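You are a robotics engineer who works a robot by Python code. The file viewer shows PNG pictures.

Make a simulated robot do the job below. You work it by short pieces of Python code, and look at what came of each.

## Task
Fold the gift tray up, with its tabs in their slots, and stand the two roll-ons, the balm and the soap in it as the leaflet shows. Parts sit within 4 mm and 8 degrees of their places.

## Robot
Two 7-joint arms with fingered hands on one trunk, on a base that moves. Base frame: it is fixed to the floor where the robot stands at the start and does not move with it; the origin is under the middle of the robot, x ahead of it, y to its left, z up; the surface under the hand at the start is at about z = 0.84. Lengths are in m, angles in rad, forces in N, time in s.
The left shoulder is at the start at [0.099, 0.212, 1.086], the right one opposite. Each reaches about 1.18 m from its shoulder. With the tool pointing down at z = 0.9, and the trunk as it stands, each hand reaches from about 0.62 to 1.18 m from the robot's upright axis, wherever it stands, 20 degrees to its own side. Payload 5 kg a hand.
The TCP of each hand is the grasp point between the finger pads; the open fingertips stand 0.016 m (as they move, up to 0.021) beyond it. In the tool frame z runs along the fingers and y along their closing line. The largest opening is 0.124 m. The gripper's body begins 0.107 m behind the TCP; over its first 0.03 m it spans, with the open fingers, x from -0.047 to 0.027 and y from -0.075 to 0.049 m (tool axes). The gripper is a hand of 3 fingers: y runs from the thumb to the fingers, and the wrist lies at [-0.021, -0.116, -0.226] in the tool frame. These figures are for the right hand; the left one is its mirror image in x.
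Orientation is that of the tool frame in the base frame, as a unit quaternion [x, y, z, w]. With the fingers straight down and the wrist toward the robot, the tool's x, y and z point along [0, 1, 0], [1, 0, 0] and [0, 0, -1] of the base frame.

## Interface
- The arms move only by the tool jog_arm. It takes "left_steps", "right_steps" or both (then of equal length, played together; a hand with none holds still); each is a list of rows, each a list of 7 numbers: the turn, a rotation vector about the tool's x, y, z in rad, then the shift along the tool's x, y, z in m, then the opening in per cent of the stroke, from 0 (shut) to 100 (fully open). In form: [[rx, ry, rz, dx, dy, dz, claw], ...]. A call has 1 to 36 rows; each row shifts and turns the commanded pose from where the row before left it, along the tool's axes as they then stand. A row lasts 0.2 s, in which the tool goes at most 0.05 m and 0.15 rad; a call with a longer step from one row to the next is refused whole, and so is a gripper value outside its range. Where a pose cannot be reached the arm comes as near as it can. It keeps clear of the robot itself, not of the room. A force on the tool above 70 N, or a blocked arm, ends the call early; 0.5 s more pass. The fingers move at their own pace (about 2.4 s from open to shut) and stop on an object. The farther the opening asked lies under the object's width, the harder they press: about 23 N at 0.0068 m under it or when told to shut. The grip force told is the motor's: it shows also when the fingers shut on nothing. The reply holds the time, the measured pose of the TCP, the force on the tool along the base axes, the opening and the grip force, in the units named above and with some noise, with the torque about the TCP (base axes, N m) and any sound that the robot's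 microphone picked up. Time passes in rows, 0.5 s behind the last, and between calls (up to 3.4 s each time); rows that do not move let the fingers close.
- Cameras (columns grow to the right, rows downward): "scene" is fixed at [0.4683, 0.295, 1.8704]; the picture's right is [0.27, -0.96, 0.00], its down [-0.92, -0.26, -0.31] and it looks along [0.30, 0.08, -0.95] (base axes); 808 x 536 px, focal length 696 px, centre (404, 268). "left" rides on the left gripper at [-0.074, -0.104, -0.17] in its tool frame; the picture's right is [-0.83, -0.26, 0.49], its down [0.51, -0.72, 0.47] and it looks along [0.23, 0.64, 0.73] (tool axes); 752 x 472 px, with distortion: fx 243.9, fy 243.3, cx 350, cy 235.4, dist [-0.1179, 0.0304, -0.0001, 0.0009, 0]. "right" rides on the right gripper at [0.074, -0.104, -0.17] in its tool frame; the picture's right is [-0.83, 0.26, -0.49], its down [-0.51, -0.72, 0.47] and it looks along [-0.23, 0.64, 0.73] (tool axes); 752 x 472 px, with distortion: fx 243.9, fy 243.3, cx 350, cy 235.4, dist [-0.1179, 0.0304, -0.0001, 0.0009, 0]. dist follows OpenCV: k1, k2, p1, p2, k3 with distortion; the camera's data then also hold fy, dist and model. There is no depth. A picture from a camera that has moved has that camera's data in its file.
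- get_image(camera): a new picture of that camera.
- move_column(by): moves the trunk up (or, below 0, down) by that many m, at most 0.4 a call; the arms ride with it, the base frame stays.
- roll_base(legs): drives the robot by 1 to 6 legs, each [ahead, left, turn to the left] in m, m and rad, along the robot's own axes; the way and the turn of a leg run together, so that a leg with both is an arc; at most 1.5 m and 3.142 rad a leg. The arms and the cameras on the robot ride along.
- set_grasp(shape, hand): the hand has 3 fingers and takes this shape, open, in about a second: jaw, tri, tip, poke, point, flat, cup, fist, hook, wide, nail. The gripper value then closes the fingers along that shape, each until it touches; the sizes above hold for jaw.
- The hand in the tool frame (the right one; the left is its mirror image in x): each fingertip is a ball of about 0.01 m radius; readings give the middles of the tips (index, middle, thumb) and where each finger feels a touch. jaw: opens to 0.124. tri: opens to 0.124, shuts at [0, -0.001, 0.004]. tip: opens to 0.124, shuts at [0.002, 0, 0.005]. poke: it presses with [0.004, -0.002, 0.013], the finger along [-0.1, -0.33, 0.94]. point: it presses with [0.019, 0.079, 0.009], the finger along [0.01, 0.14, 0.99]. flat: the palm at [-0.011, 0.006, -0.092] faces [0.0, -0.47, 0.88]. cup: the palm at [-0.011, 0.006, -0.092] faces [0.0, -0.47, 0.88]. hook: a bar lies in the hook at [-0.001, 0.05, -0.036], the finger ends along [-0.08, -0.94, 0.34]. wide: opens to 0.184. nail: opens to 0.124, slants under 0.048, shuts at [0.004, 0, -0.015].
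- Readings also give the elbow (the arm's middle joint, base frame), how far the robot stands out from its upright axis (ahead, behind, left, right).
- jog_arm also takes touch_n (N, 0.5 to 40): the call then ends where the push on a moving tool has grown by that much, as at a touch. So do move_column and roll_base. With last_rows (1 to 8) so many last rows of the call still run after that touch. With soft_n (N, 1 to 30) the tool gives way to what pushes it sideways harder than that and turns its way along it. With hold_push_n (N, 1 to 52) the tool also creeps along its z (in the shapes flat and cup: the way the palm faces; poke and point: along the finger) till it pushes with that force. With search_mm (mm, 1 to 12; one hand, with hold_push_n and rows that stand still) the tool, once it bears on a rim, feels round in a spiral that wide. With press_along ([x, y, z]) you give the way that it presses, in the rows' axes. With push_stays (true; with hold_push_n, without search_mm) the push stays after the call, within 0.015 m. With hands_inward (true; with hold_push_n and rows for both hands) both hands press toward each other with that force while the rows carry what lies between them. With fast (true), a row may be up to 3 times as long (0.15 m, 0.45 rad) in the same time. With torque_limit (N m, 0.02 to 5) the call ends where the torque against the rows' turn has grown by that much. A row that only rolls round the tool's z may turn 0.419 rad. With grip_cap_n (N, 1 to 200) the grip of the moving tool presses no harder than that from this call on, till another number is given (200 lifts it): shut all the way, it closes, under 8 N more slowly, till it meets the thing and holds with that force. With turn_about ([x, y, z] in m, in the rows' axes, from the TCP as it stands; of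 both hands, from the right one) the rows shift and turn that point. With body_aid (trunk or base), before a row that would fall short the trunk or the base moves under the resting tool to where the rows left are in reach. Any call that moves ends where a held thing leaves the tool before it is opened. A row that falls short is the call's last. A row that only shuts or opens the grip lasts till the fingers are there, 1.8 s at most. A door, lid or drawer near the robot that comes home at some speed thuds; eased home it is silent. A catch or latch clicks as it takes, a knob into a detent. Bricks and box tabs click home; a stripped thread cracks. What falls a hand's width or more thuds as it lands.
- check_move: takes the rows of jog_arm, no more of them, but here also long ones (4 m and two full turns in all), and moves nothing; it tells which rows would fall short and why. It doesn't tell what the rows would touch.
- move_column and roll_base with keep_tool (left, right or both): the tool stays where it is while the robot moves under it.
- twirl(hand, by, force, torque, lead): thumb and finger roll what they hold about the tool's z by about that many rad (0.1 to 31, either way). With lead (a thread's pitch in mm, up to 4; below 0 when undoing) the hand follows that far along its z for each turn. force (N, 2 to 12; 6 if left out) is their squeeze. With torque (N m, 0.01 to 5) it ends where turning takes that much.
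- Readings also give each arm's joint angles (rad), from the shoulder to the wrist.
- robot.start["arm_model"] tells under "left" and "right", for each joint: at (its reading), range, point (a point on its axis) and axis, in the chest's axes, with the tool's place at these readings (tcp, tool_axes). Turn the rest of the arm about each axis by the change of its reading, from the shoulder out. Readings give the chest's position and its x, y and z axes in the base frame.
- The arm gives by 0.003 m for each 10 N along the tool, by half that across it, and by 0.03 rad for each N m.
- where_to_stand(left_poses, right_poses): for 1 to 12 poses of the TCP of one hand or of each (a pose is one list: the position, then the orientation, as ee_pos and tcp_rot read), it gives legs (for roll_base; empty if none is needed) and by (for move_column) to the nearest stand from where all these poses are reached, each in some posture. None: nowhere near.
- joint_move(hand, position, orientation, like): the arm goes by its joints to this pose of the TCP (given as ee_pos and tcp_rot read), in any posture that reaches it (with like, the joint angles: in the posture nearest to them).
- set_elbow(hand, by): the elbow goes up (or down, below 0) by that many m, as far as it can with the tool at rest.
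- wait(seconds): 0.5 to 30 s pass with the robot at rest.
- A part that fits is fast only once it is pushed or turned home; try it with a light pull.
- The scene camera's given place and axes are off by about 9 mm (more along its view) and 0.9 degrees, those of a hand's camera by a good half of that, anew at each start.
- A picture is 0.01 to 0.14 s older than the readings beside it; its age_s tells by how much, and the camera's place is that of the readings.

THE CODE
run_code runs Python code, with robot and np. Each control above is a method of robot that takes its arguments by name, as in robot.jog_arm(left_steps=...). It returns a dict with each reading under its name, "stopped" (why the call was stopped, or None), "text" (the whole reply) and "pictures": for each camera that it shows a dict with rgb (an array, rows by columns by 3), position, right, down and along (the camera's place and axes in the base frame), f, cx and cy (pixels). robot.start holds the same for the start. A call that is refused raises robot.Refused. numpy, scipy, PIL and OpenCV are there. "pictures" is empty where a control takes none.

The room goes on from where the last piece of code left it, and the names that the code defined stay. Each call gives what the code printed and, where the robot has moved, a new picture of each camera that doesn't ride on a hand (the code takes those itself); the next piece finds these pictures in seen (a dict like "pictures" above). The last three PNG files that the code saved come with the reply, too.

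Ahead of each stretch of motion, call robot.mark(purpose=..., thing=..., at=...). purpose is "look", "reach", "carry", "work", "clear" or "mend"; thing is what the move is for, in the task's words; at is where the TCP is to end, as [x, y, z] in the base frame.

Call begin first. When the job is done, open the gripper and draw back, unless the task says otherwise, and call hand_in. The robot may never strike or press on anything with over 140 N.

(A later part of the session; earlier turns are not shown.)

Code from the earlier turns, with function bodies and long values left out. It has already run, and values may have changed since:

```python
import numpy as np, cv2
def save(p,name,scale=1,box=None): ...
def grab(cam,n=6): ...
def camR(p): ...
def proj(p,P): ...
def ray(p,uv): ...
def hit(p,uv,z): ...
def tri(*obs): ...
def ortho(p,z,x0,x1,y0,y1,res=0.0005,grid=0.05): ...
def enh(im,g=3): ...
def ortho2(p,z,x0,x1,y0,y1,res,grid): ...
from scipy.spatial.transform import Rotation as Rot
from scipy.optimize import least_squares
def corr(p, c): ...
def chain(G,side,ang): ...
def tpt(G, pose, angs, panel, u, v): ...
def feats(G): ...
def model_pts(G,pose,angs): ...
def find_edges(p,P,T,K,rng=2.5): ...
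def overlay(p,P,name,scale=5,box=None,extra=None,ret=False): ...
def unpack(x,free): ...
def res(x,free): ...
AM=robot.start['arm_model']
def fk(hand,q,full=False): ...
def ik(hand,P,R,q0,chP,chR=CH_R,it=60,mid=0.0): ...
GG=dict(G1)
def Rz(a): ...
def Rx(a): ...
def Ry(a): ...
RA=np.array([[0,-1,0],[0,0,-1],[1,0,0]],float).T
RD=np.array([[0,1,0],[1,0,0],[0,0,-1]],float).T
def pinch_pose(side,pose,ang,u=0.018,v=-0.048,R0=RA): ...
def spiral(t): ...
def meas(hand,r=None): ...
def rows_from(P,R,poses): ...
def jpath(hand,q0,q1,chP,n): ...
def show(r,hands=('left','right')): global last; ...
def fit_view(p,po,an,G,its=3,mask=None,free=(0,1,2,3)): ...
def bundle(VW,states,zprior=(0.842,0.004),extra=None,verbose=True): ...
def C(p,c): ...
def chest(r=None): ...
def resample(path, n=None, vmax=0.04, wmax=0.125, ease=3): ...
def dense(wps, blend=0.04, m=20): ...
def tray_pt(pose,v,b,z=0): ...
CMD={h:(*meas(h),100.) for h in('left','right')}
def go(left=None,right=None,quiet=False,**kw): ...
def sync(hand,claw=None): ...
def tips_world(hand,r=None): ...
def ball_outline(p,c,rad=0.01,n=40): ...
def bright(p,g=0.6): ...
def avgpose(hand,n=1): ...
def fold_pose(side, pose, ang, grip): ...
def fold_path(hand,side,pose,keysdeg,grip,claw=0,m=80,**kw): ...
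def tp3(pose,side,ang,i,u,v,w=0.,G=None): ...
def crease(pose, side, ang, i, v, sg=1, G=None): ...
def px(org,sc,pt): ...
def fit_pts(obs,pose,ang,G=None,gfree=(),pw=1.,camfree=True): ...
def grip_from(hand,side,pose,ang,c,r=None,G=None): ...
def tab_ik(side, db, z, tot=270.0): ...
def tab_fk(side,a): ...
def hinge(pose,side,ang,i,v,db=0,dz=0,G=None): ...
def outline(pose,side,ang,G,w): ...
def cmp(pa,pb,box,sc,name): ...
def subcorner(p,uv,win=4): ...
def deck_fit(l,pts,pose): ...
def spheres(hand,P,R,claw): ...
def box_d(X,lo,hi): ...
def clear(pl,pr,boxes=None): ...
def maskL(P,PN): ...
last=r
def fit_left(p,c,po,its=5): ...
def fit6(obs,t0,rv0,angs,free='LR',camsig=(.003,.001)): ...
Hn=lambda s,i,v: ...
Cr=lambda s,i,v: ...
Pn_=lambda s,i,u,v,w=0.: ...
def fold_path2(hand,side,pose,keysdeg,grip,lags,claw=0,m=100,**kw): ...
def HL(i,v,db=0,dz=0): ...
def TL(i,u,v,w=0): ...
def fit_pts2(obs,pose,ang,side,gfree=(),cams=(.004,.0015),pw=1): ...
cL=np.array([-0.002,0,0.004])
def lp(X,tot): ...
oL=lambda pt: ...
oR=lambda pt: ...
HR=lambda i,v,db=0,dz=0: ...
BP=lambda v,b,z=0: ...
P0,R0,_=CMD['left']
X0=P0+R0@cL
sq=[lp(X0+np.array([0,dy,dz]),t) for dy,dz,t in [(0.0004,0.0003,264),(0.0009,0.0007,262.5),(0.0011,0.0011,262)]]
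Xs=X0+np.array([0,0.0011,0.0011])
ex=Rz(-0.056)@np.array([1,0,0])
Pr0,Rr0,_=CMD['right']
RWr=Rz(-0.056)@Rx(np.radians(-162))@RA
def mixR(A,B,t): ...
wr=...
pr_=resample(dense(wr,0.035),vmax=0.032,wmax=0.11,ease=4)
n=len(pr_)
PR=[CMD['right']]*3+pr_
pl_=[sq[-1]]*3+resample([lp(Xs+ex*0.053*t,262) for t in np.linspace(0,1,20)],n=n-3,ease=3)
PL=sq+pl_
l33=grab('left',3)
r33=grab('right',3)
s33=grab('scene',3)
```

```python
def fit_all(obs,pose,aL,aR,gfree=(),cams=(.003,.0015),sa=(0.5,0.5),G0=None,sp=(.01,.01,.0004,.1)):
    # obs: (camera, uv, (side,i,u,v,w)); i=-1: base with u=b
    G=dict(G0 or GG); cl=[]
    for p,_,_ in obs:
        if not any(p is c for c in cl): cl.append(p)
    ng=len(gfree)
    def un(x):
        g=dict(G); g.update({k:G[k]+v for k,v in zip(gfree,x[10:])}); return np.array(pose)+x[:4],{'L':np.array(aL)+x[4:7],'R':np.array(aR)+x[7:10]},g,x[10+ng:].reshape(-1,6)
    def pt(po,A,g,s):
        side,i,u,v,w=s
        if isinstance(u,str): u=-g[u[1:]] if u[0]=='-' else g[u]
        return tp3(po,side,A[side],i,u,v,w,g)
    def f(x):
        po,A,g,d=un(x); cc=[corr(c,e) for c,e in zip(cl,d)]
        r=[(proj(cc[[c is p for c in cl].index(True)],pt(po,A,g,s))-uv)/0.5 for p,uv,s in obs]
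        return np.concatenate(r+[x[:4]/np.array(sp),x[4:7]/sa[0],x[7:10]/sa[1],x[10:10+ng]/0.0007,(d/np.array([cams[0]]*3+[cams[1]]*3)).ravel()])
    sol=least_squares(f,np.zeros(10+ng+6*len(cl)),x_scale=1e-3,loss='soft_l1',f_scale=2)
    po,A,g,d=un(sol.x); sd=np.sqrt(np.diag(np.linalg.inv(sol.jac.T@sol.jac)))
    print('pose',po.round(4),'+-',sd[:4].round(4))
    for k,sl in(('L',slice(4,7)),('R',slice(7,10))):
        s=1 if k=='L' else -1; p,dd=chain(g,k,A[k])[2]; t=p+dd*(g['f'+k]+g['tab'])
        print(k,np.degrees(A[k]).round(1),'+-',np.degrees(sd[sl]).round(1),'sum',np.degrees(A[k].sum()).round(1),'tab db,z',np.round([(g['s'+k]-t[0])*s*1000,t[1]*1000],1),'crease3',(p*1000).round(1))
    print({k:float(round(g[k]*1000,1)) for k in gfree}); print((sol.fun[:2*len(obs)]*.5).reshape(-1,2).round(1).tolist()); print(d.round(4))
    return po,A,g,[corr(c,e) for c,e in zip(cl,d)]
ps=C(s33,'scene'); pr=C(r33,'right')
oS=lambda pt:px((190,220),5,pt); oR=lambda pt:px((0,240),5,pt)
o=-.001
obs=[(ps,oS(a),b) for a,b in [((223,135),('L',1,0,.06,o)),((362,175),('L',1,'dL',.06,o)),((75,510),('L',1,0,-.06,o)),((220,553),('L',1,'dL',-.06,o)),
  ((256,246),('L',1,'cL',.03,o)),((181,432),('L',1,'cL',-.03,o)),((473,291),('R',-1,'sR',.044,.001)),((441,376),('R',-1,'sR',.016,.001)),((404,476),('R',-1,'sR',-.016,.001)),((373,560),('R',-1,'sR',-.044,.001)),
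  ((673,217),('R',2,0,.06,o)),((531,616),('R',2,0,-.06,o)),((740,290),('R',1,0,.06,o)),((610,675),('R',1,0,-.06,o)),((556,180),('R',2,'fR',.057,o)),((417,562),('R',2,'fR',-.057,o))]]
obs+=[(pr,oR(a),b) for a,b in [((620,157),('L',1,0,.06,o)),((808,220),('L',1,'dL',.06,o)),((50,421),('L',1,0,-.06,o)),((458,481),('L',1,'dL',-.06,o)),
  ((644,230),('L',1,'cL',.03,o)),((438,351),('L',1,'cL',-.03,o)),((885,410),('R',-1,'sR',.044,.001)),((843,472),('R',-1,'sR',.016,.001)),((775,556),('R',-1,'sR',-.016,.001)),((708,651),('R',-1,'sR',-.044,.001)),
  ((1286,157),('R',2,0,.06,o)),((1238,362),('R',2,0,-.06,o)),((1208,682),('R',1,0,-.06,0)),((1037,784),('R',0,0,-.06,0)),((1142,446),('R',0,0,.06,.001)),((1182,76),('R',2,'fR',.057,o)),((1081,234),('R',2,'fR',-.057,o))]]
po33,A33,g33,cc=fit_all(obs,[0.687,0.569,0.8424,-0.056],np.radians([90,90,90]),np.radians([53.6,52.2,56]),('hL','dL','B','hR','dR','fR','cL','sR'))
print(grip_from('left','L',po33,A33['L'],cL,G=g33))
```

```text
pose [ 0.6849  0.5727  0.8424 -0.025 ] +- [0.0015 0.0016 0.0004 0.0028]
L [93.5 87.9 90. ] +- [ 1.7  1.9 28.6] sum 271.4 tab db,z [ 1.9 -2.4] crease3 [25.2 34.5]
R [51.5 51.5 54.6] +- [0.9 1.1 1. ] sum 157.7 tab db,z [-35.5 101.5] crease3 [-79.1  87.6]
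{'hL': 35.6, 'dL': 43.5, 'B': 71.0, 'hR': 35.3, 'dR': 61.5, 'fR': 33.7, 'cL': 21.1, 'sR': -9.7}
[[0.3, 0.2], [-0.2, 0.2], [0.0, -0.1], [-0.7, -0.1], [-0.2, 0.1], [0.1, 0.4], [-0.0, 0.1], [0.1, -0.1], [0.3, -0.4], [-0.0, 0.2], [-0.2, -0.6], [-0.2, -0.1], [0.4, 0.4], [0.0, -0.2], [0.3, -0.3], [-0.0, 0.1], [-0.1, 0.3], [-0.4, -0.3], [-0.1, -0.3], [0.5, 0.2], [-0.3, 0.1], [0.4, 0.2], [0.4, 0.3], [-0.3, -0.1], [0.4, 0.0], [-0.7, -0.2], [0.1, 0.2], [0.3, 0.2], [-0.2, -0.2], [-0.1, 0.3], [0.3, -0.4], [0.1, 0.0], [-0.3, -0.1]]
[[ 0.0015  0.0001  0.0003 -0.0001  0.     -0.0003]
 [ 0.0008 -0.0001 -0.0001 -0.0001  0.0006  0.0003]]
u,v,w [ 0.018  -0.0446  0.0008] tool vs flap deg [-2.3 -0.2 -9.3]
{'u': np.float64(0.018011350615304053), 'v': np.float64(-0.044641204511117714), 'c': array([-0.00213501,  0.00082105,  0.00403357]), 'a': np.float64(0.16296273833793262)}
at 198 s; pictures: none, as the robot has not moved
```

```python
def cloud(pose,A,G=None,sides='LR'):
    G=G or GG; P=[]
    for s in sides:
        for i,L in enumerate([G['h'+s],G['d'+s],G['f'+s]+.003]):
            for u in np.linspace(0,L,9):
                for v in np.linspace(-.06,.06,21): P.append(tp3(pose,s,A[s],i,u,v,0,G))
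    return np.array(P)
def clr(hand,path,cl,skip=0):
    out=[]
    for p in path:
        X,rr=spheres(hand,*p); out.append((np.linalg.norm(X[skip:,None]-cl[None],axis=2).min(1)-rr[skip:]).min())
    return (np.array(out)*1000).round().astype(int).tolist()
A33['L']=np.radians([92.5,87.5,92.5])
CL=cloud(po33,A33); yaw=po33[3]
Pl,Rl,_=CMD['left']
Pm,Rm_=meas('right'); CMD['right']=(Pm,CMD['right'][1],21)
RH=Rz(yaw)@RD
Phold=tray_pt(po33,0.028,0.0085,0); Phold[2]=0.859
ex=Rz(yaw)@np.array([1,0,0])
op=[(Pl+[0,-0.0005,0.001],Rl,8),(Pl+[0,-0.001,0.002],Rl,11),(Pl+[-0.002,-0.001,0.0025],Rl,11)]
wl=[op[-1],(Pl+[-0.052,0,0.005],Rl,11),((0.595,0.607,0.93),mixR(Rl,RH,0.25),15),((0.665,0.598,0.965),mixR(Rl,RH,0.7),21),(Phold+[0,0.002,0.075],RH,21),(Phold+[0,0,0.045],RH,21)]
PL=op+resample(dense(wl,0.025),vmax=0.03,wmax=0.125,ease=3); n=len(PL); print(n)
gR2=dict(u=0.0185,v=-0.049,c=np.array([0.002,0,0.004]),a=0.)
Pg,Rg=fold_pose('R',po33,A33['R'],gR2); print(Pg)
Ppre=Pg-ex*0.045
wr=[CMD['right'],((0.575,0.455,0.955),mixR(CMD['right'][1],Rg,0.7),14),(Ppre-ex*0.012,Rg,11),(Ppre,Rg,11)]
k=13
PR=[CMD['right']]*k+resample(dense(wr,0.03),n=n-k,ease=3)
clear(PL,PR); print('L-tray',clr('left',PL,CL)); print('R-tray',clr('right',PR,CL))
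print(robot.check_move(left_steps=rows_from(*CMD['left'][:2],PL),right_steps=rows_from(*CMD['right'][:2],PR))['text'][:800])
chP=np.array(last['chest position']); chR=np.array(last['chest axes']).T
q=np.array(last['left_joint angles'])
for p in PL[3::3]+[PL[-1]]:
    q,e=ik('left',p[0],p[1],q,chP,chR); print(q.round(2),round(e,4))
print(np.array(AM['left']['range']).T)
# the fold with the holder in place
keysR=[np.degrees(A33['R']),[55,56,92],[72,72,108],tab_ik('R',0,0.007,270)]
print(keysR,[tab_fk('R',k_) for k_ in keysR])
sv=CMD['right']; CMD['right']=(Pg,Rg,0)
fp,fa=fold_path2('right','R',po33,keysR,gR2,[0,-6,-8,-4]); CMD['right']=sv
clear([(Phold,RH,21)],[(Pg,Rg,11)]+fp)
print([clr('left',[(Phold,RH,21)],cloud(po33,{'R':a},sides='R'))[0] for a in fa[::8]])
```

```text
24
[0.63034755 0.50988105 0.9363287 ]
hands [128, 127, 127, 128, 129, 112, 94, 81, 70, 60, 56, 50, 44, 21, -4, 11, 43, 50, 49, 60, 74, 90, 81, 71]
L [0, 1, 1, 4, 8, 28, 40, 52, 62, 69, 74, 77, 81, 85, 89, 93, 94, 94, 91, 86, 81, 72, 56, 46]
R [112, 112, 112, 112, 112, 112, 112, 112, 112, 112, 112, 112, 112, 110, 108, 104, 100, 97, 94, 90, 86, 79, 72, 67]
L-tray [-3, -4, -3, 4, 9, 21, 23, 28, 34, 38, 35, 34, 38, 44, 48, 50, 50, 49, 47, 45, 44, 38, 23, 16]
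R-tray [68, 68, 68, 68, 68, 68, 68, 68, 68, 68, 68, 68, 68, 66, 62, 57, 52, 49, 45, 40, 36, 33, 33, 25]
every row is in reach
left fingertips at the last pose, as now bent (base frame): [[0.721, 0.577, 0.899], [0.711, 0.593, 0.976], [0.704, 0.581, 0.901]]
right fingertips at the last pose, as now bent (base frame): [[0.588, 0.504, 0.958], [0.526, 0.503, 0.928], [0.588, 0.52, 0.914]]
[ 1.66  0.89 -1.4   2.01 -0.82 -0.43  0.52] 0.0
[ 1.76  0.92 -1.47  2.17 -0.5  -0.68  0.42] 0.0
[ 1.88  0.85 -1.43  2.2  -0.1  -0.96  0.44] 0.0
[ 1.94  0.74 -1.35  2.11  0.2  -1.17  0.54] 0.0
[ 1.99  0.64 -1.25  1.96  0.45 -1.34  0.64] 0.0
[ 2.    0.54 -1.17  1.77  0.65 -1.45  0.75] 0.0
[ 1.98  0.45 -1.1   1.54  0.81 -1.52  0.86] 0.0
[ 1.95  0.44 -1.1   1.52  0.8  -1.51  0.88] 0.0
[[-1.15192 -0.40143 -2.56563  0.03491 -2.86234 -2.00713 -3.00197]
 [ 2.96706  2.56563  2.56563  2.51327  2.86234  2.00713  3.00197]]
[array([51.52706023, 51.49718047, 54.63282698]), [55, 56, 92], [72, 72, 108], array([91.60643887, 80.4345289 , 97.95903223])] [array([-35.9, 101.7]), array([-26.2,  72. ]), array([-11.7,  34.7]), array([-0.,  7.])]
start mismatch mm [0. 0. 0.] deg [0. 0. 0.]
hands [15, 18, 17, 16, 17, 18, 20, 24, 25, 23, 21, 18, 17, 16, 15, 11, 9, 9, 12, 13]
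L [1, 1, 1, 1, 1, 1, 1, 1, 1, 1, 1, 1, 1, 1, 1, 1, 1, 1, 1, 1]
R [46, 48, 46, 44, 42, 40, 39, 39, 39, 39, 39, 39, 40, 39, 39, 38, 36, 31, 23, 14]
[28, 26, 26, 26, 27, 24, 21, 19, 17, 14, 12, 9, 5]
at 198 s; pictures: scene
```

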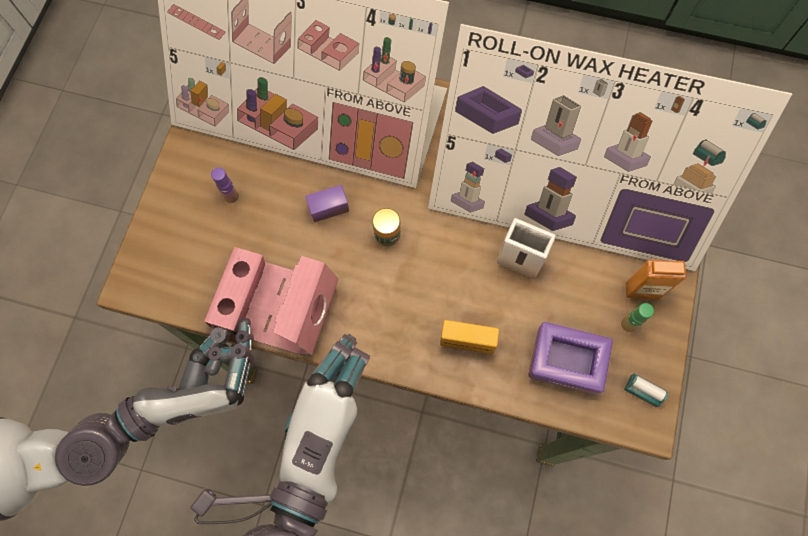

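```python
wl=[op[-1],(Pl+[-0.052,0,0.005],Rl,11),((0.595,0.615,0.93),mixR(Rl,RH,0.25),15),((0.665,0.612,0.965),mixR(Rl,RH,0.7),21),(Phold+[0,0.003,0.075],RH,21),(Phold+[0,0,0.045],RH,21)]
PL=op+resample(dense(wl,0.025),vmax=0.03,wmax=0.125,ease=3); n=len(PL); print(n)
wr=[CMD['right'],((0.58,0.41,0.945),mixR(CMD['right'][1],Rg,0.8),14),((0.568,0.425,0.93),Rg,11),(Ppre-ex*0.012,Rg,11),(Ppre,Rg,11)]
k=4
PR=[CMD['right']]*k+resample(dense(wr,0.03),n=n-k,vmax=0.025,ease=3)
clear(PL,PR); print('L-tray',clr('left',PL,CL)); print('R-tray',clr('right',PR,CL))
print(robot.check_move(left_steps=rows_from(*CMD['left'][:2],PL),right_steps=rows_from(*CMD['right'][:2],PR))['text'][:800])
```

```text
24
hands [128, 127, 127, 128, 128, 103, 81, 69, 60, 63, 61, 43, 41, 58, 88, 102, 92, 85, 83, 83, 89, 90, 78, 71]
L [0, 1, 1, 4, 8, 28, 40, 52, 62, 69, 74, 77, 81, 85, 89, 93, 94, 94, 91, 86, 81, 72, 55, 46]
R [112, 112, 112, 112, 111, 108, 103, 99, 96, 92, 89, 86, 82, 79, 76, 74, 74, 74, 74, 74, 74, 73, 69, 67]
L-tray [-3, -4, -3, 4, 9, 21, 23, 28, 34, 38, 40, 40, 44, 48, 53, 56, 58, 57, 54, 50, 45, 37, 23, 16]
R-tray [68, 68, 68, 68, 68, 68, 68, 68, 68, 69, 70, 70, 71, 70, 68, 61, 52, 44, 38, 35, 34, 34, 29, 25]
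every row is in reach
left fingertips at the last pose, as now bent (base frame): [[0.721, 0.577, 0.9], [0.711, 0.592, 0.976], [0.704, 0.581, 0.902]]
right fingertips at the last pose, as now bent (base frame): [[0.589, 0.504, 0.958], [0.526, 0.503, 0.928], [0.588, 0.52, 0.914]]
at 198 s; pictures: scene
```

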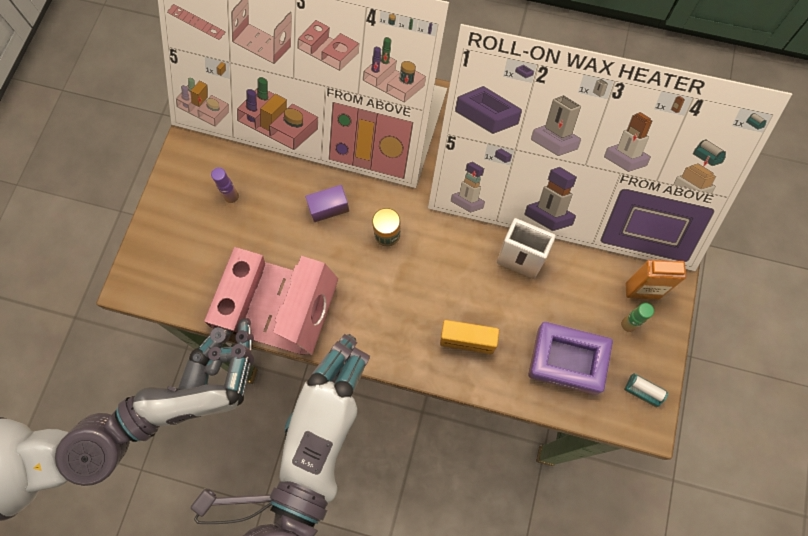

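```python
Rl2=Rz(-0.05)@Rx(np.radians(266))@RA
op=[(Pl+[0,-0.0008,0.001],Rl,8),(Pl+[0,-0.001,0.0025],mixR(Rl,Rl2,.5),11),(Pl+[-0.001,-0.001,0.004],Rl2,11),(Pl+[-0.008,-0.001,0.0045],Rl2,11),(Pl+[-0.022,-0.001,0.005],Rl2,11),(Pl+[-0.038,0,0.005],Rl2,11),(Pl+[-0.048,0.001,0.009],Rl2,11)]
robot.mark(purpose='clear',thing='gift tray, left flap',at=op[-1][0].tolist())
r=go(left=op)
s34=grab('scene',2); l34=grab('left',2); save(s34,'c.png',5,(190,220,380,400)); save(bright(l34,.55),'a.png',6,(280,160,470,380))
```

```text
t 200.6 stopped: None
left pos [0.5886, 0.6031, 0.8699] rot [0.707, 0.006, 0.706, 0.041] F [0.3, 0.6, -0.9] T [0.0, 0.04, 0.0] open 0.0122 grip 0.1
   tips [[-0.002, 0.0177, 0.0058], [0.0126, -0.0045, -0.0561], [0.0002, -0.018, 0.0038]] q [1.747, 0.939, -1.51, 2.121, -0.686, -0.522, 0.368]
  > left joints allow a turn about the tool's z of: [2.269, -4.538]
left off by mm [-0.4 -0.2  1.3] deg [ 0.19 -0.02  0.03]
at 201 s; pictures: scene, c.png, a.png
```

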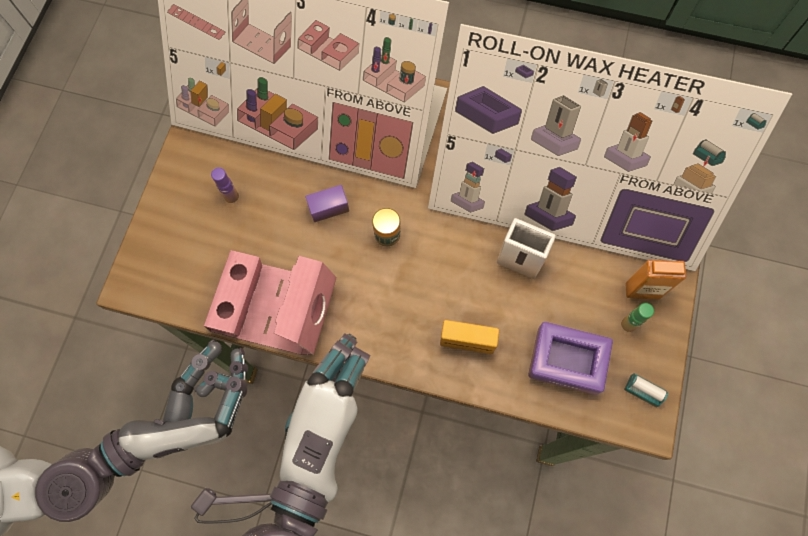

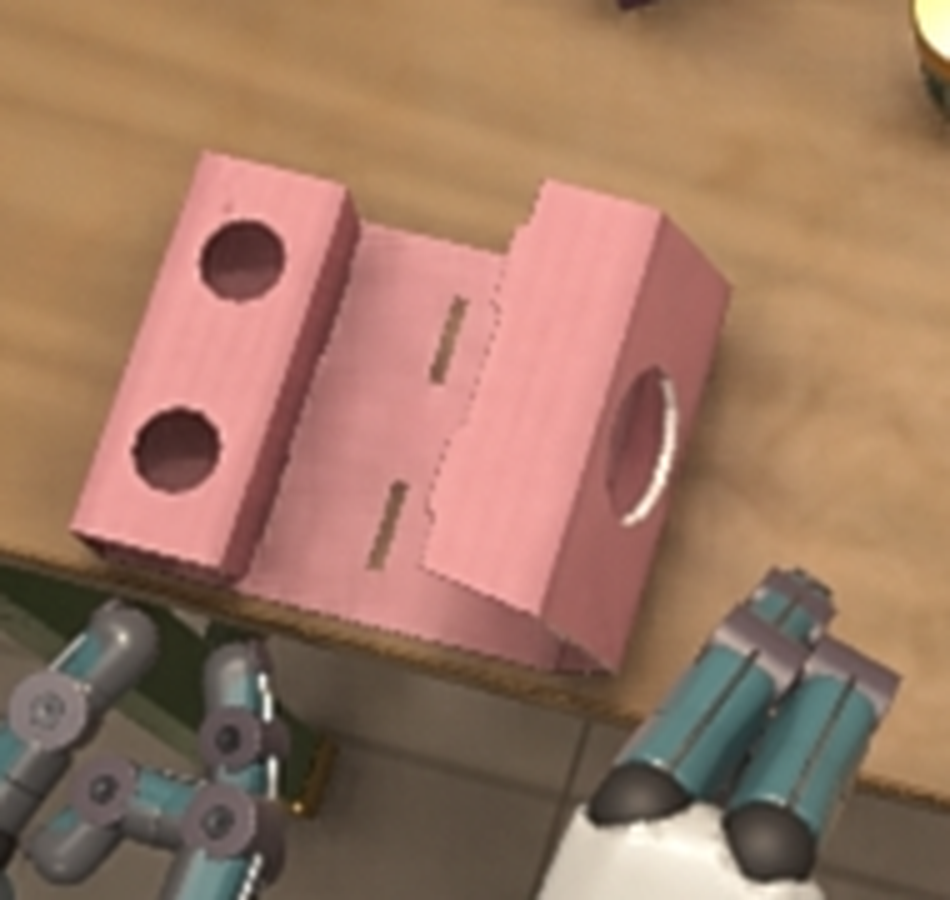

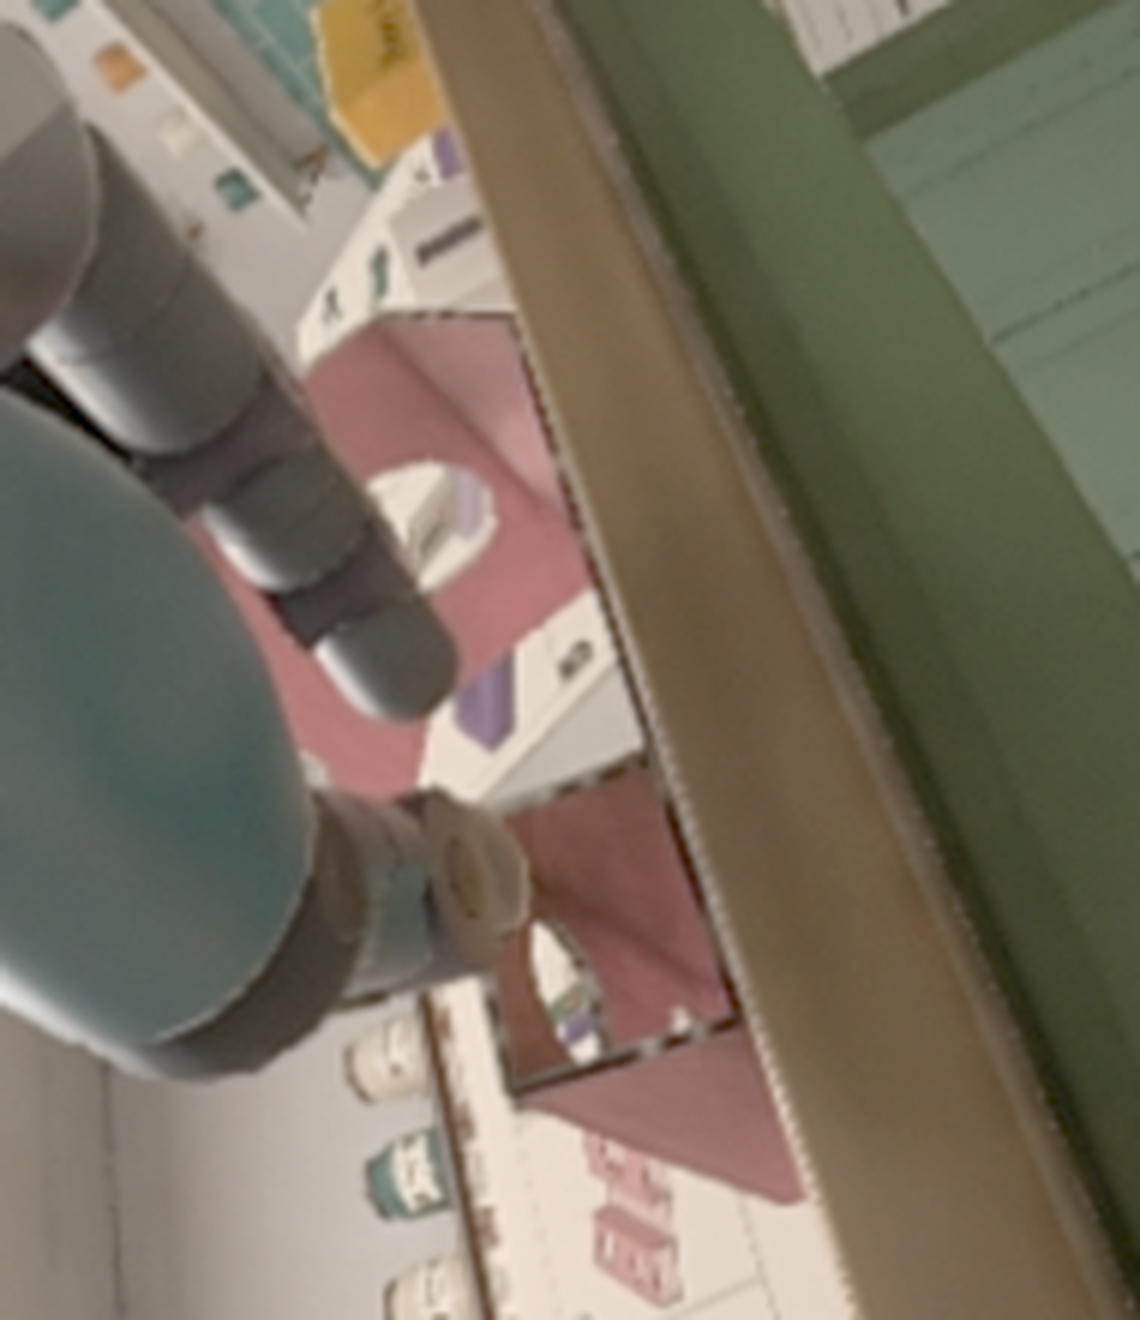

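```python
ps=C(s34,'scene'); pl=C(l34,'left'); oL=lambda pt:px((280,160),6,pt)
obs=[(ps,oS(a),b) for a,b in [((204,151),('L',1,0,.06,o)),((346,187),('L',1,'dL',.06,o)),((71,528),('L',1,0,-.06,o)),((220,571),('L',1,'dL',-.06,o)),
  ((242,261),('L',1,'cL',.03,o)),((177,450),('L',1,'cL',-.03,o)),((461,297),('R',-1,'sR',.044,.001)),((436,384),('R',-1,'sR',.016,.001)),((401,481),('R',-1,'sR',-.016,.001)),((374,569),('R',-1,'sR',-.044,.001)),
  ((663,212),('R',2,0,.06,o)),((541,615),('R',2,0,-.06,o)),((733,288),('R',1,0,.06,o)),((618,675),('R',1,0,-.06,o)),((546,179),('R',2,'fR',.057,o)),((422,563),('R',2,'fR',-.057,o))]]
obs+=[(pl,oL(a),b) for a,b in [((738,1017),('L',0,0,-.06,0)),((512,1091),('L',1,0,-.06,0)),((790,1206),('L',1,0,.06,o)),((643,758),('L',2,'fL',-.057,0)),((516,317),('R',0,0,-.06,0)),((385,312),('R',1,0,-.06,0))]]
G2=dict(GG,cL=0.0214,dL=0.0436,hL=0.0355)
po34,A34,g34,cc=fit_all(obs,po33,A33['L'],A33['R'],(),G0=G2,sa=(0.2,0.05))
yaw=po34[3]; ex=Rz(yaw)@np.array([1,0,0]); CL=cloud(po34,A34)
RH=Rz(yaw)@RD; Phold=tray_pt(po34,0.028,0.0085,0); Phold[2]=0.859
Pl,Rl,_=CMD['left']
wl=[CMD['left'],((0.59,0.615,0.93),mixR(Rl,RH,0.25),15),((0.66,0.612,0.965),mixR(Rl,RH,0.7),21),(Phold+[0,0.003,0.075],RH,21),(Phold+[0,0,0.045],RH,21)]
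PL=resample(dense(wl,0.025),vmax=0.028,wmax=0.12,ease=4); n=len(PL); print(n)
Pg,Rg=fold_pose('R',po34,A34['R'],gR2); Ppre=Pg-ex*0.04
wr=[CMD['right'],((0.58,0.41,0.945),mixR(CMD['right'][1],Rg,0.8),14),((0.568,0.425,0.93),Rg,11),(Ppre-ex*0.012,Rg,11),(Ppre,Rg,11)]
PR=resample(dense(wr,0.03),n=n,vmax=0.025,ease=3)
clear(PL,PR); print('L-tray',clr('left',PL,CL)); print('R-tray',clr('right',PR,CL))
print(robot.check_move(left_steps=rows_from(*CMD['left'][:2],PL),right_steps=rows_from(*CMD['right'][:2],PR))['text'][:100])
```

```text
pose [0.6829 0.5745 0.8425 0.0221] +- [0.0016 0.0015 0.0004 0.0034]
L [93.4 84.9 94.6] +- [0.6 1.1 1.3] sum 272.9 tab db,z [ 0.6 -0.1] crease3 [25.6 36.7]
R [51.3 51.8 54.3] +- [0.8 1.2 2.4] sum 157.5 tab db,z [-35.9 101.6] crease3 [-79.4  87.5]
{}
[[0.4, 0.3], [-0.5, -0.6], [0.5, 0.7], [-0.9, -1.0], [-0.1, -0.1], [-0.1, 0.1], [0.1, 0.1], [-0.4, -0.2], [0.2, 0.3], [-0.0, 0.4], [-0.0, -0.4], [-0.4, 0.2], [0.2, -0.2], [0.4, -0.4], [0.0, -0.0], [0.3, 0.9], [0.7, 0.1], [0.1, -0.1], [-0.9, -0.0], [0.5, -0.1], [-0.2, 0.1], [-0.7, 0.1]]
[[-0.0003  0.001   0.0023 -0.0001  0.0002 -0.0006]
 [-0.0003  0.0033  0.0008  0.0013 -0.0004  0.    ]]
22
hands [119, 105, 88, 74, 62, 59, 66, 57, 42, 43, 59, 87, 102, 94, 87, 85, 84, 87, 94, 85, 73, 68]
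L [25, 30, 38, 50, 60, 67, 73, 76, 79, 82, 86, 90, 93, 95, 94, 92, 88, 83, 77, 66, 53, 46]
R [111, 108, 104, 101, 97, 94, 91, 88, 85, 82, 80, 77, 75, 74, 73, 73, 72, 72, 71, 69, 66, 63]
L-tray [16, 16, 17, 23, 31, 36, 39, 41, 41, 44, 49, 53, 56, 57, 57, 54, 50, 45, 40, 31, 19, 14]
R-tray [68, 68, 67, 67, 68, 69, 69, 70, 70, 71, 70, 69, 64, 56, 48, 41, 35, 32, 31, 29, 24, 21]
every row is in reach
left fingertips at the last pose, as now bent (base frame): [[0.727, 0.581, 0.
at 201 s; pictures: scene
```

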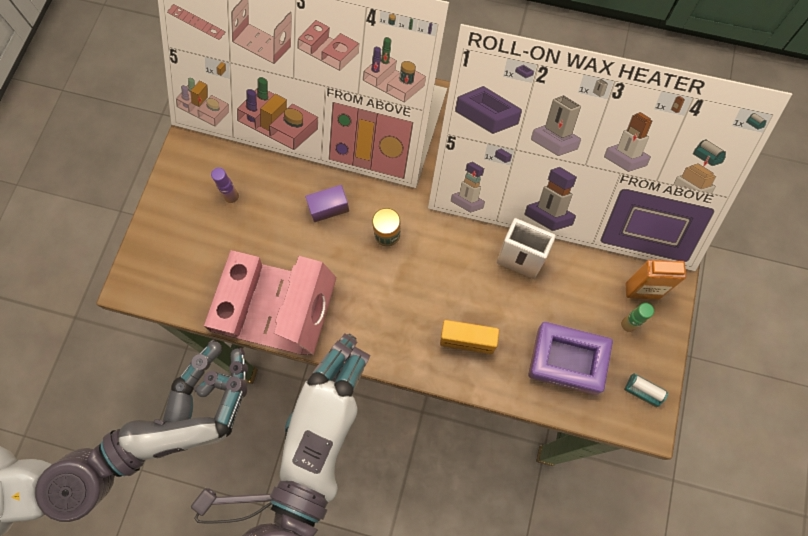

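```python
robot.mark(purpose='reach',thing='gift tray: base (left hand) and right flap (right hand)',at=PL[-1][0].tolist())
r=go(left=PL,right=PR)
l35=grab('left',3); r35=grab('right',3)
save(bright(l35,.8),'a.png',2); save(bright(r35,.7),'b.png',2)
```

```text
t 206.2 stopped: None
left pos [0.7116, 0.5825, 0.9037] rot [0.701, 0.713, 0.001, -0.004] F [0.8, 0.1, -0.4] T [0.02, 0.01, -0.03] open 0.0219 grip 0.0
   tips [[-0.0024, 0.0223, 0.0062], [0.0126, -0.0045, -0.0561], [0.0, -0.024, 0.0043]] q [1.95, 0.431, -1.1, 1.522, 0.775, -1.539, 0.918]
right pos [0.5894, 0.5096, 0.9364] rot [0.581, 0.401, 0.595, 0.385] F [0.4, 0.0, -0.1] T [-0.02, 0.0, 0.04] open 0.0123 grip 0.0
   tips [[0.0014, 0.0156, 0.0055], [-0.0124, -0.0042, -0.0579], [0.0003, -0.018, 0.0044]] q [1.344, 0.534, -1.171, 1.972, -1.283, -1.408, 1.963]
  > left joints allow a turn about the tool's z of: [2.443, -2.094]
  > right joints allow a turn about the tool's z of: [2.618, -5.236]
left off by mm [ 0.9 -1.1 -0.3] deg [ 0.4   0.25 -0.29]
right off by mm [-1.9  1.3  0.1] deg [-0.01 -0.22  0.44]
at 206 s; pictures: scene, a.png, b.png
```

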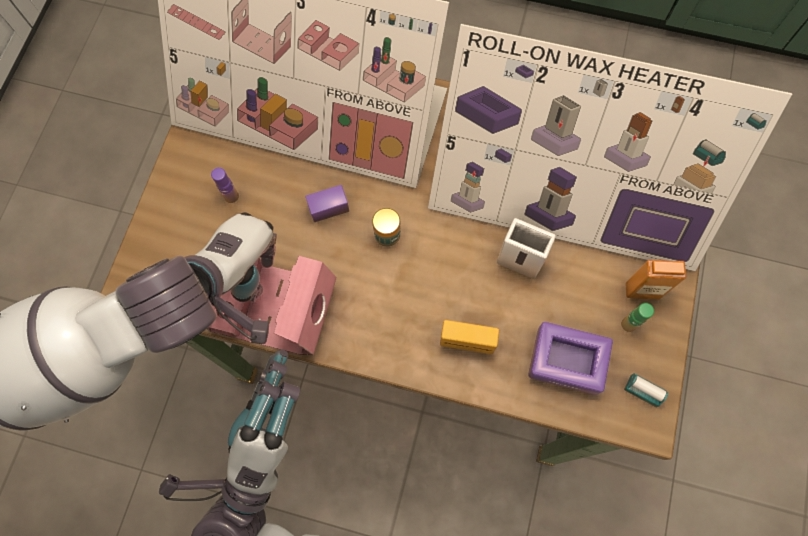

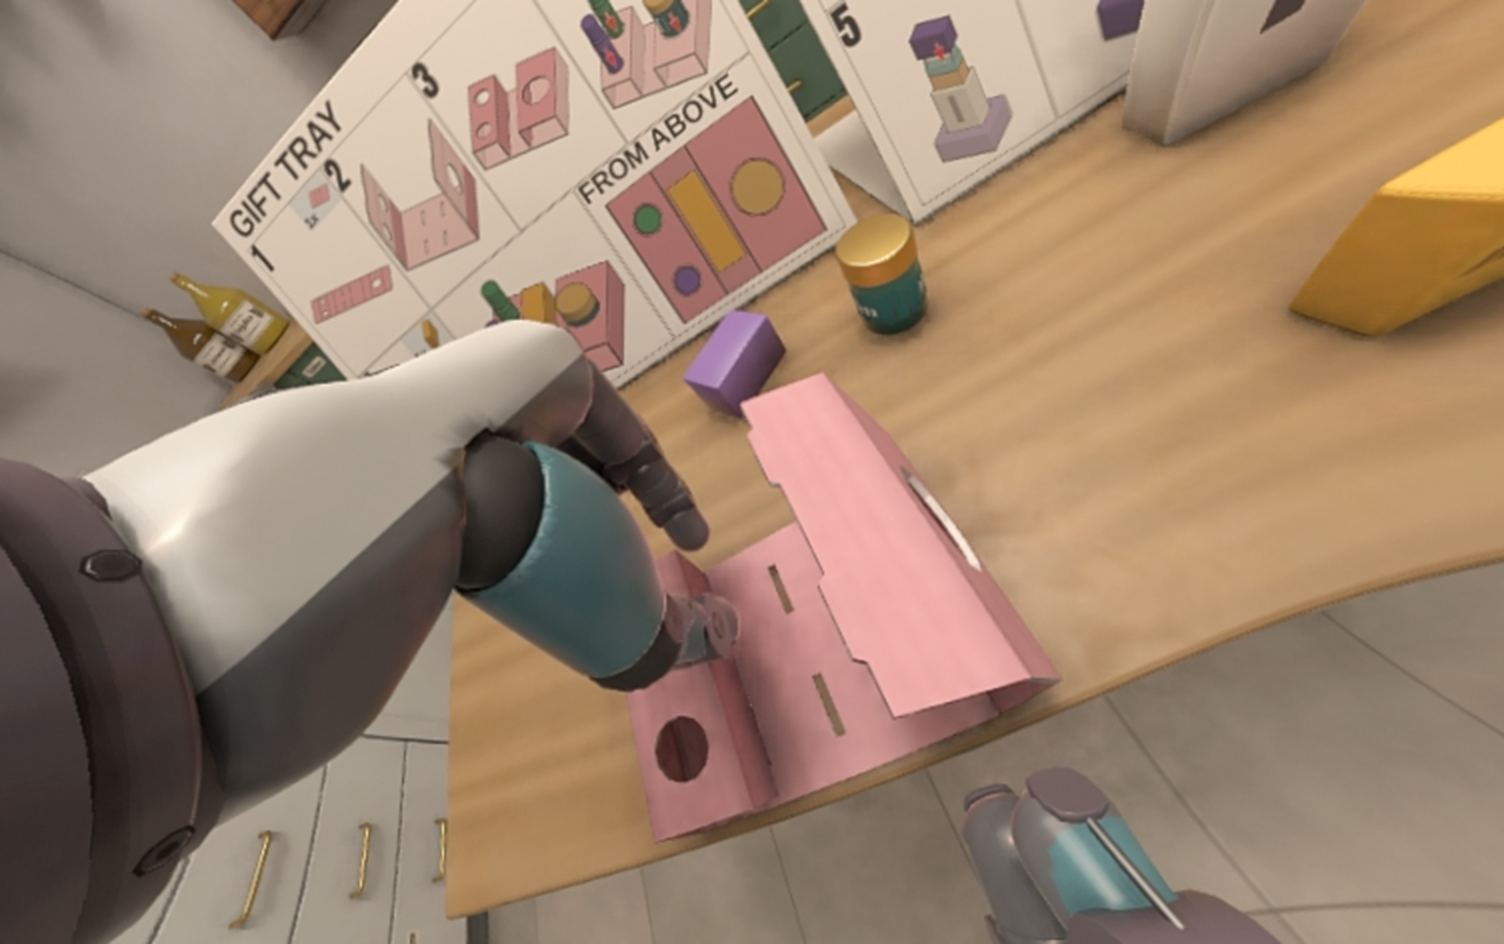

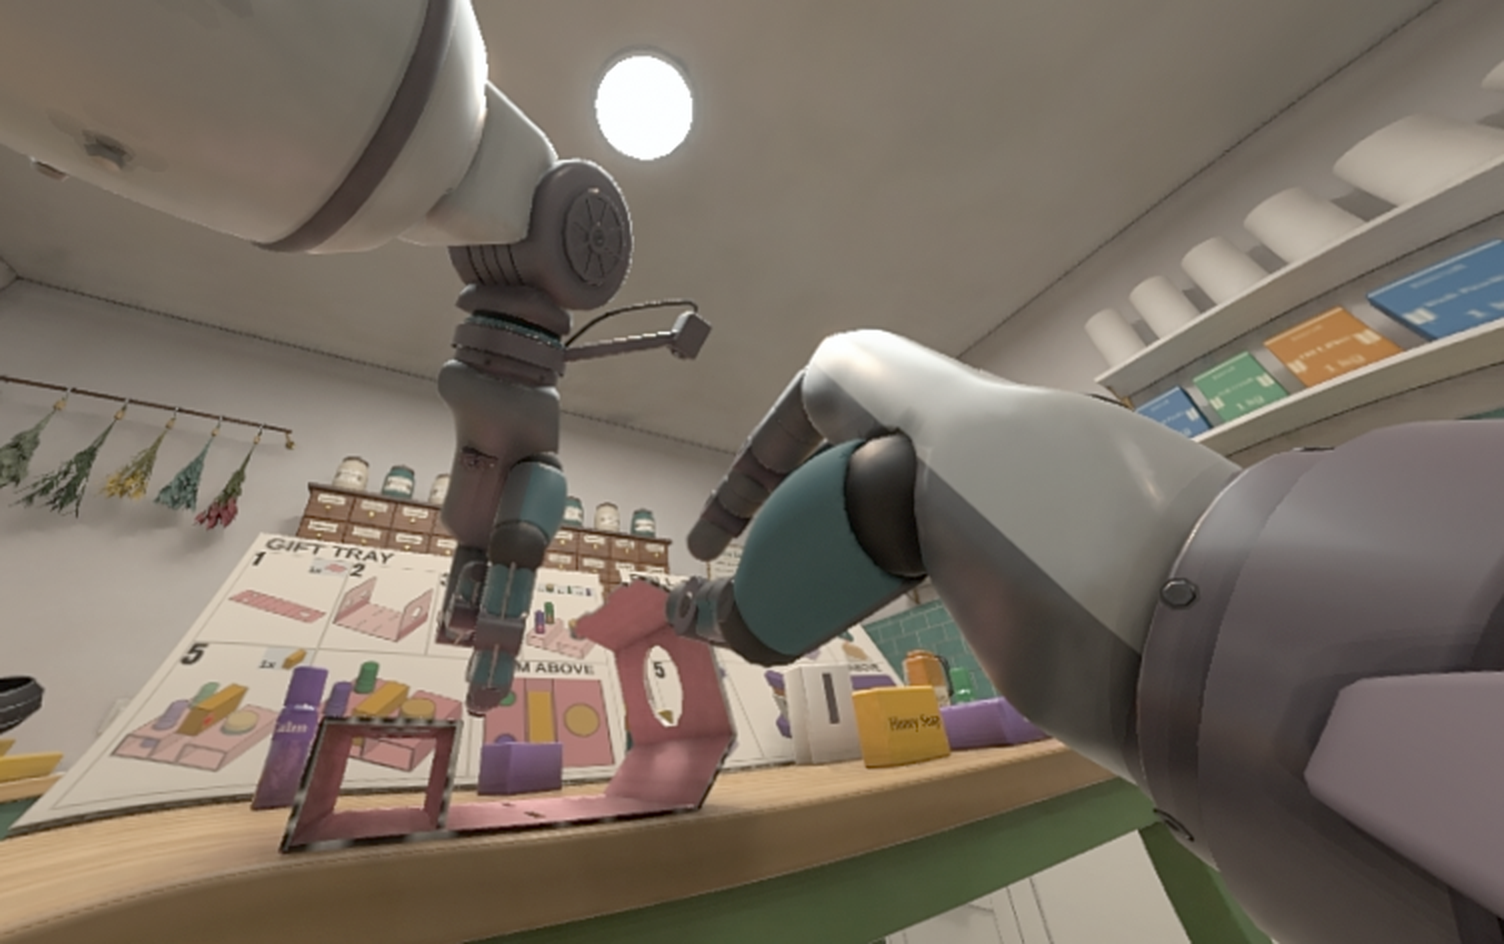

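```python
save(bright(l35,.8),'a.png',5,(300,175,545,430)); save(bright(r35,.7),'b.png',6,(130,280,380,435))
```

```text
at 206 s; pictures: a.png, b.png
```

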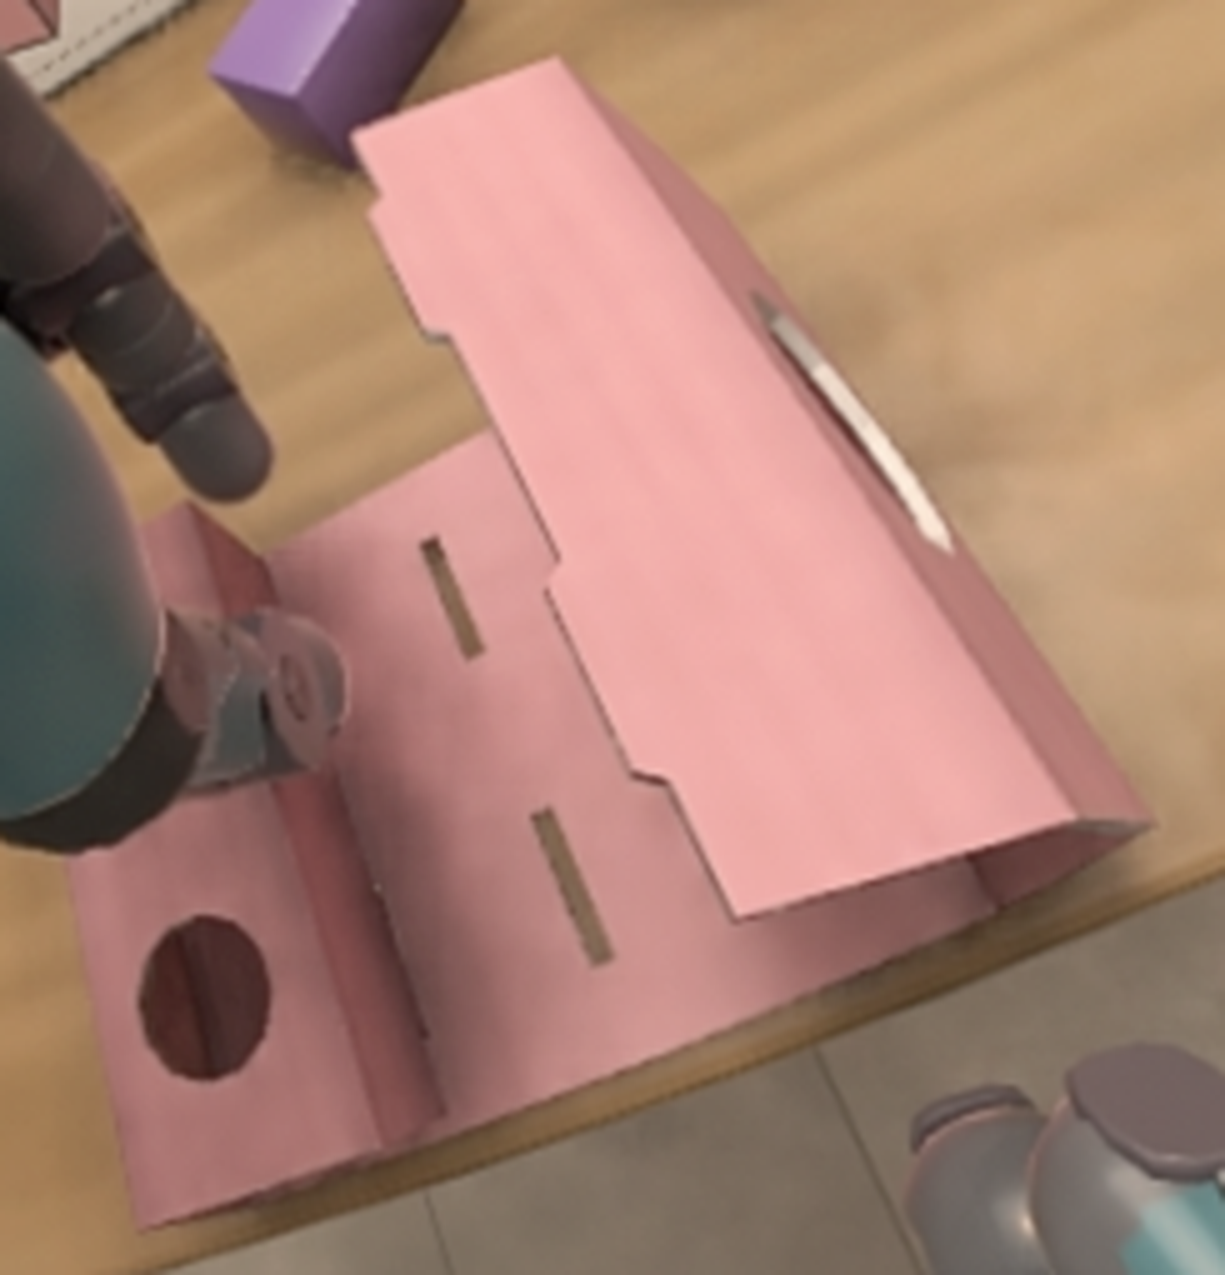

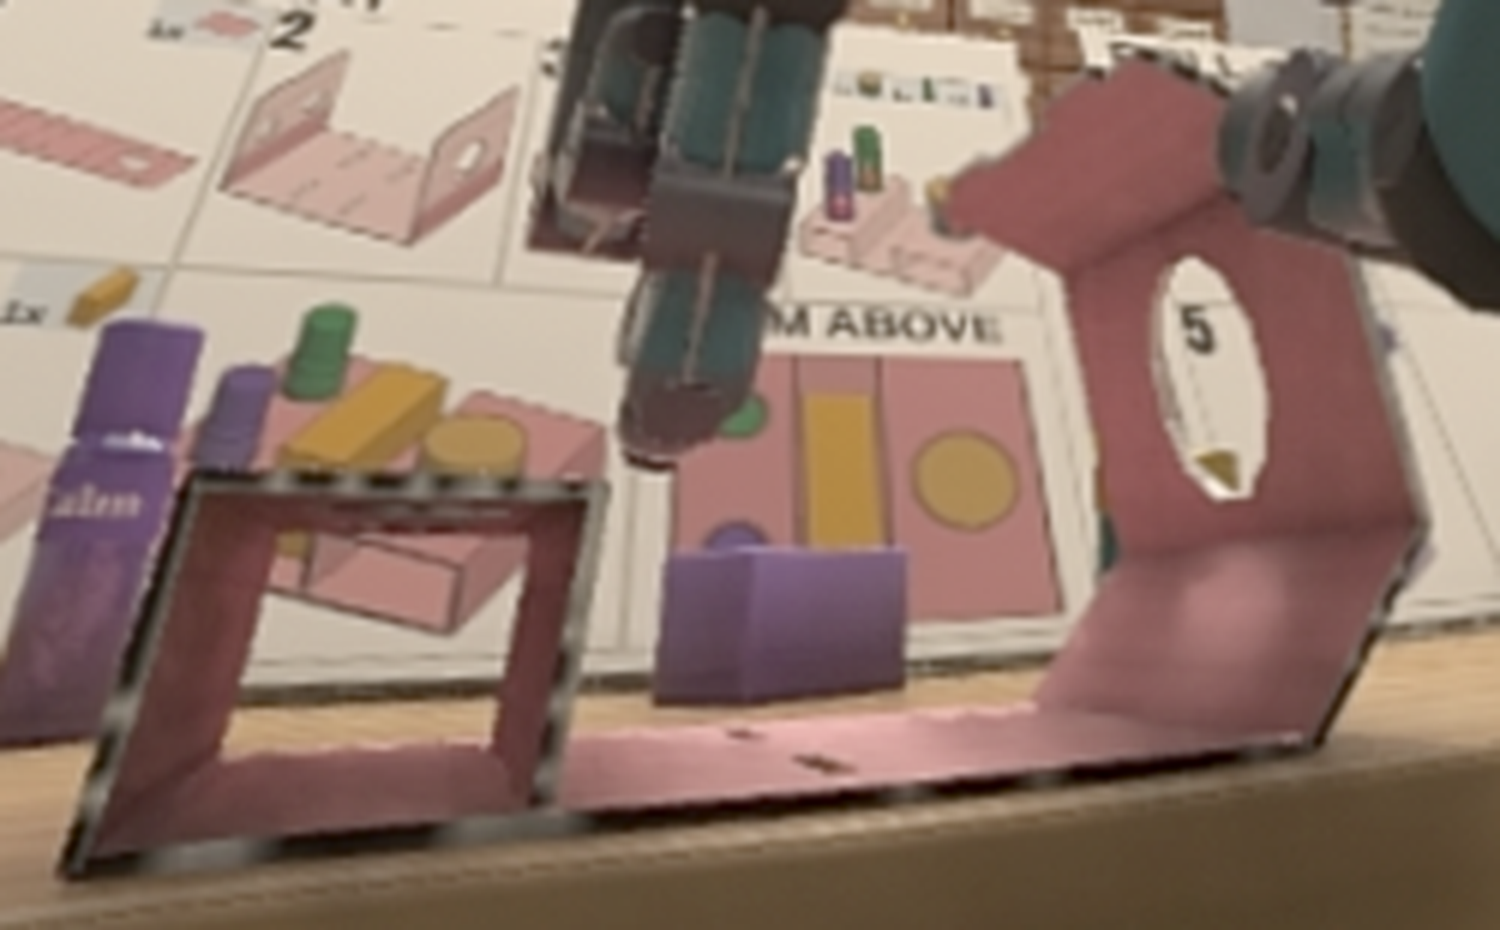

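```python
pl=C(l35,'left'); pr=C(r35,'right'); oL=lambda pt:px((300,175),5,pt); oR=lambda pt:px((130,280),6,pt)
obsS=obs[:16]
obs=[(pl,oL(a),b) for a,b in [((188,500),('L',1,'dL',.06,o)),((138,1231),('L',1,0,-.06,o)),((383,1147),('L',1,'dL',-.06,o)),((205,998),('L',1,'cL',-.03,o)),
  ((428,538),('R',-1,'sR',.044,.001)),((476,657),('R',-1,'sR',.016,.001)),((540,809),('R',-1,'sR',-.016,.001)),((603,964),('R',-1,'sR',-.044,.001)),
  ((558,55),('R',2,0,.06,o)),((1075,820),('R',2,0,-.06,o)),((1153,824),('R',1,0,-.06,o)),((1000,909),('R',0,0,-.06,0)),((351,133),('R',2,'fR',.057,o)),((736,918),('R',2,'fR',-.057,o)),((444,1113),('L',2,'fL',-.057,o))]]
obs+=[(pr,oR(a),b) for a,b in [((72,870),('L',0,0,-.06,0)),((197,484),('L',1,0,-.06,0)),((598,490),('L',2,0,-.06,0)),((542,805),('L',2,'fL',-.057,0)),((1316,745),('R',0,0,-.06,0)),((1424,525),('R',1,0,-.06,0)),
  ((1062,272),('R',2,0,.06,.001)),((1122,562),('R',1,0,.06,.001)),((1033,706),('R',0,0,.06,.001)),((278,530),('L',1,.001,.06,.001)),((530,527),('L',2,.001,.06,.001)),((220,755),('L',0,.001,.06,.001))]]
po35,A35,g35,cc=fit_all(obs+obsS,po34,A34['L'],A34['R'],('hL','dL','B','hR','dR','fR','fL','cL','sR'),G0=G2,sa=(0.2,0.1))
CC35=cc
def loc(pose,X): return (np.array(X)-pose[:3])@Rz(pose[3])
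print(loc(po35,tips_world('left')).round(4))
print(grip_from('right','R',po35,A35['R'],gR2['c'],G=g35))
```

```text
pose [0.6832 0.5733 0.8422 0.0182] +- [0.0012 0.0011 0.0004 0.0022]
L [92.6 88.1 93.7] +- [0.6 0.8 0.9] sum 274.4 tab db,z [-0.4 -1.3] crease3 [25.6 35.2]
R [52.4 50.  55.3] +- [0.7 0.8 1.1] sum 157.7 tab db,z [-35.6 102.9] crease3 [-79.4  88.8]
{'hL': 35.8, 'dL': 44.1, 'B': 71.4, 'hR': 35.1, 'dR': 62.4, 'fR': 34.4, 'fL': 33.7, 'cL': 21.6, 'sR': -9.3}
[[-0.4, -0.1], [0.6, -0.3], [-1.4, 0.1], [-0.2, -0.2], [-0.3, 0.2], [0.0, 0.0], [0.0, 0.3], [0.1, -0.1], [-0.2, 0.2], [-0.0, -0.4], [0.4, 0.4], [0.2, -0.1], [0.1, -0.0], [0.1, -0.0], [0.4, 0.4], [-0.2, -0.0], [-0.9, -0.8], [0.9, 0.1], [-0.2, 0.0], [0.0, -0.3], [0.1, -0.0], [0.3, 0.8], [-0.4, -0.6], [-1.2, -0.2], [0.4, 0.5], [0.5, 1.6], [0.4, -0.1], [0.3, 0.1], [0.0, -0.2], [0.2, 0.5], [-0.5, -0.7], [0.1, -0.1], [-0.1, 0.2], [0.2, 0.2], [-0.3, -0.2], [0.3, 0.3], [-0.0, 0.4], [0.1, -0.5], [-0.4, 0.2], [0.1, -0.2], [0.1, -0.4], [-0.1, -0.2], [-0.1, 0.7]]
[[ 0.0024 -0.0006  0.0007 -0.0003 -0.001  -0.0015]
 [ 0.0013 -0.0006  0.0016 -0.0006 -0.0015  0.001 ]
 [ 0.0001 -0.0001  0.0007 -0.0003  0.0001 -0.0005]]
[[0.0509 0.0063 0.0552]
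 [0.0243 0.0208 0.1177]
 [0.0046 0.0087 0.0573]]
u,v,w [ 0.0201 -0.0909  0.0015] tool vs flap deg [0.  0.7 0.2]
{'u': np.float64(0.020147385696271527), 'v': np.float64(-0.09094141195310068), 'c': array([0.00200554, 0.00154039, 0.00399874]), 'a': np.float64(0.0035923277750020653)}
at 206 s; pictures: none, as the robot has not moved
```

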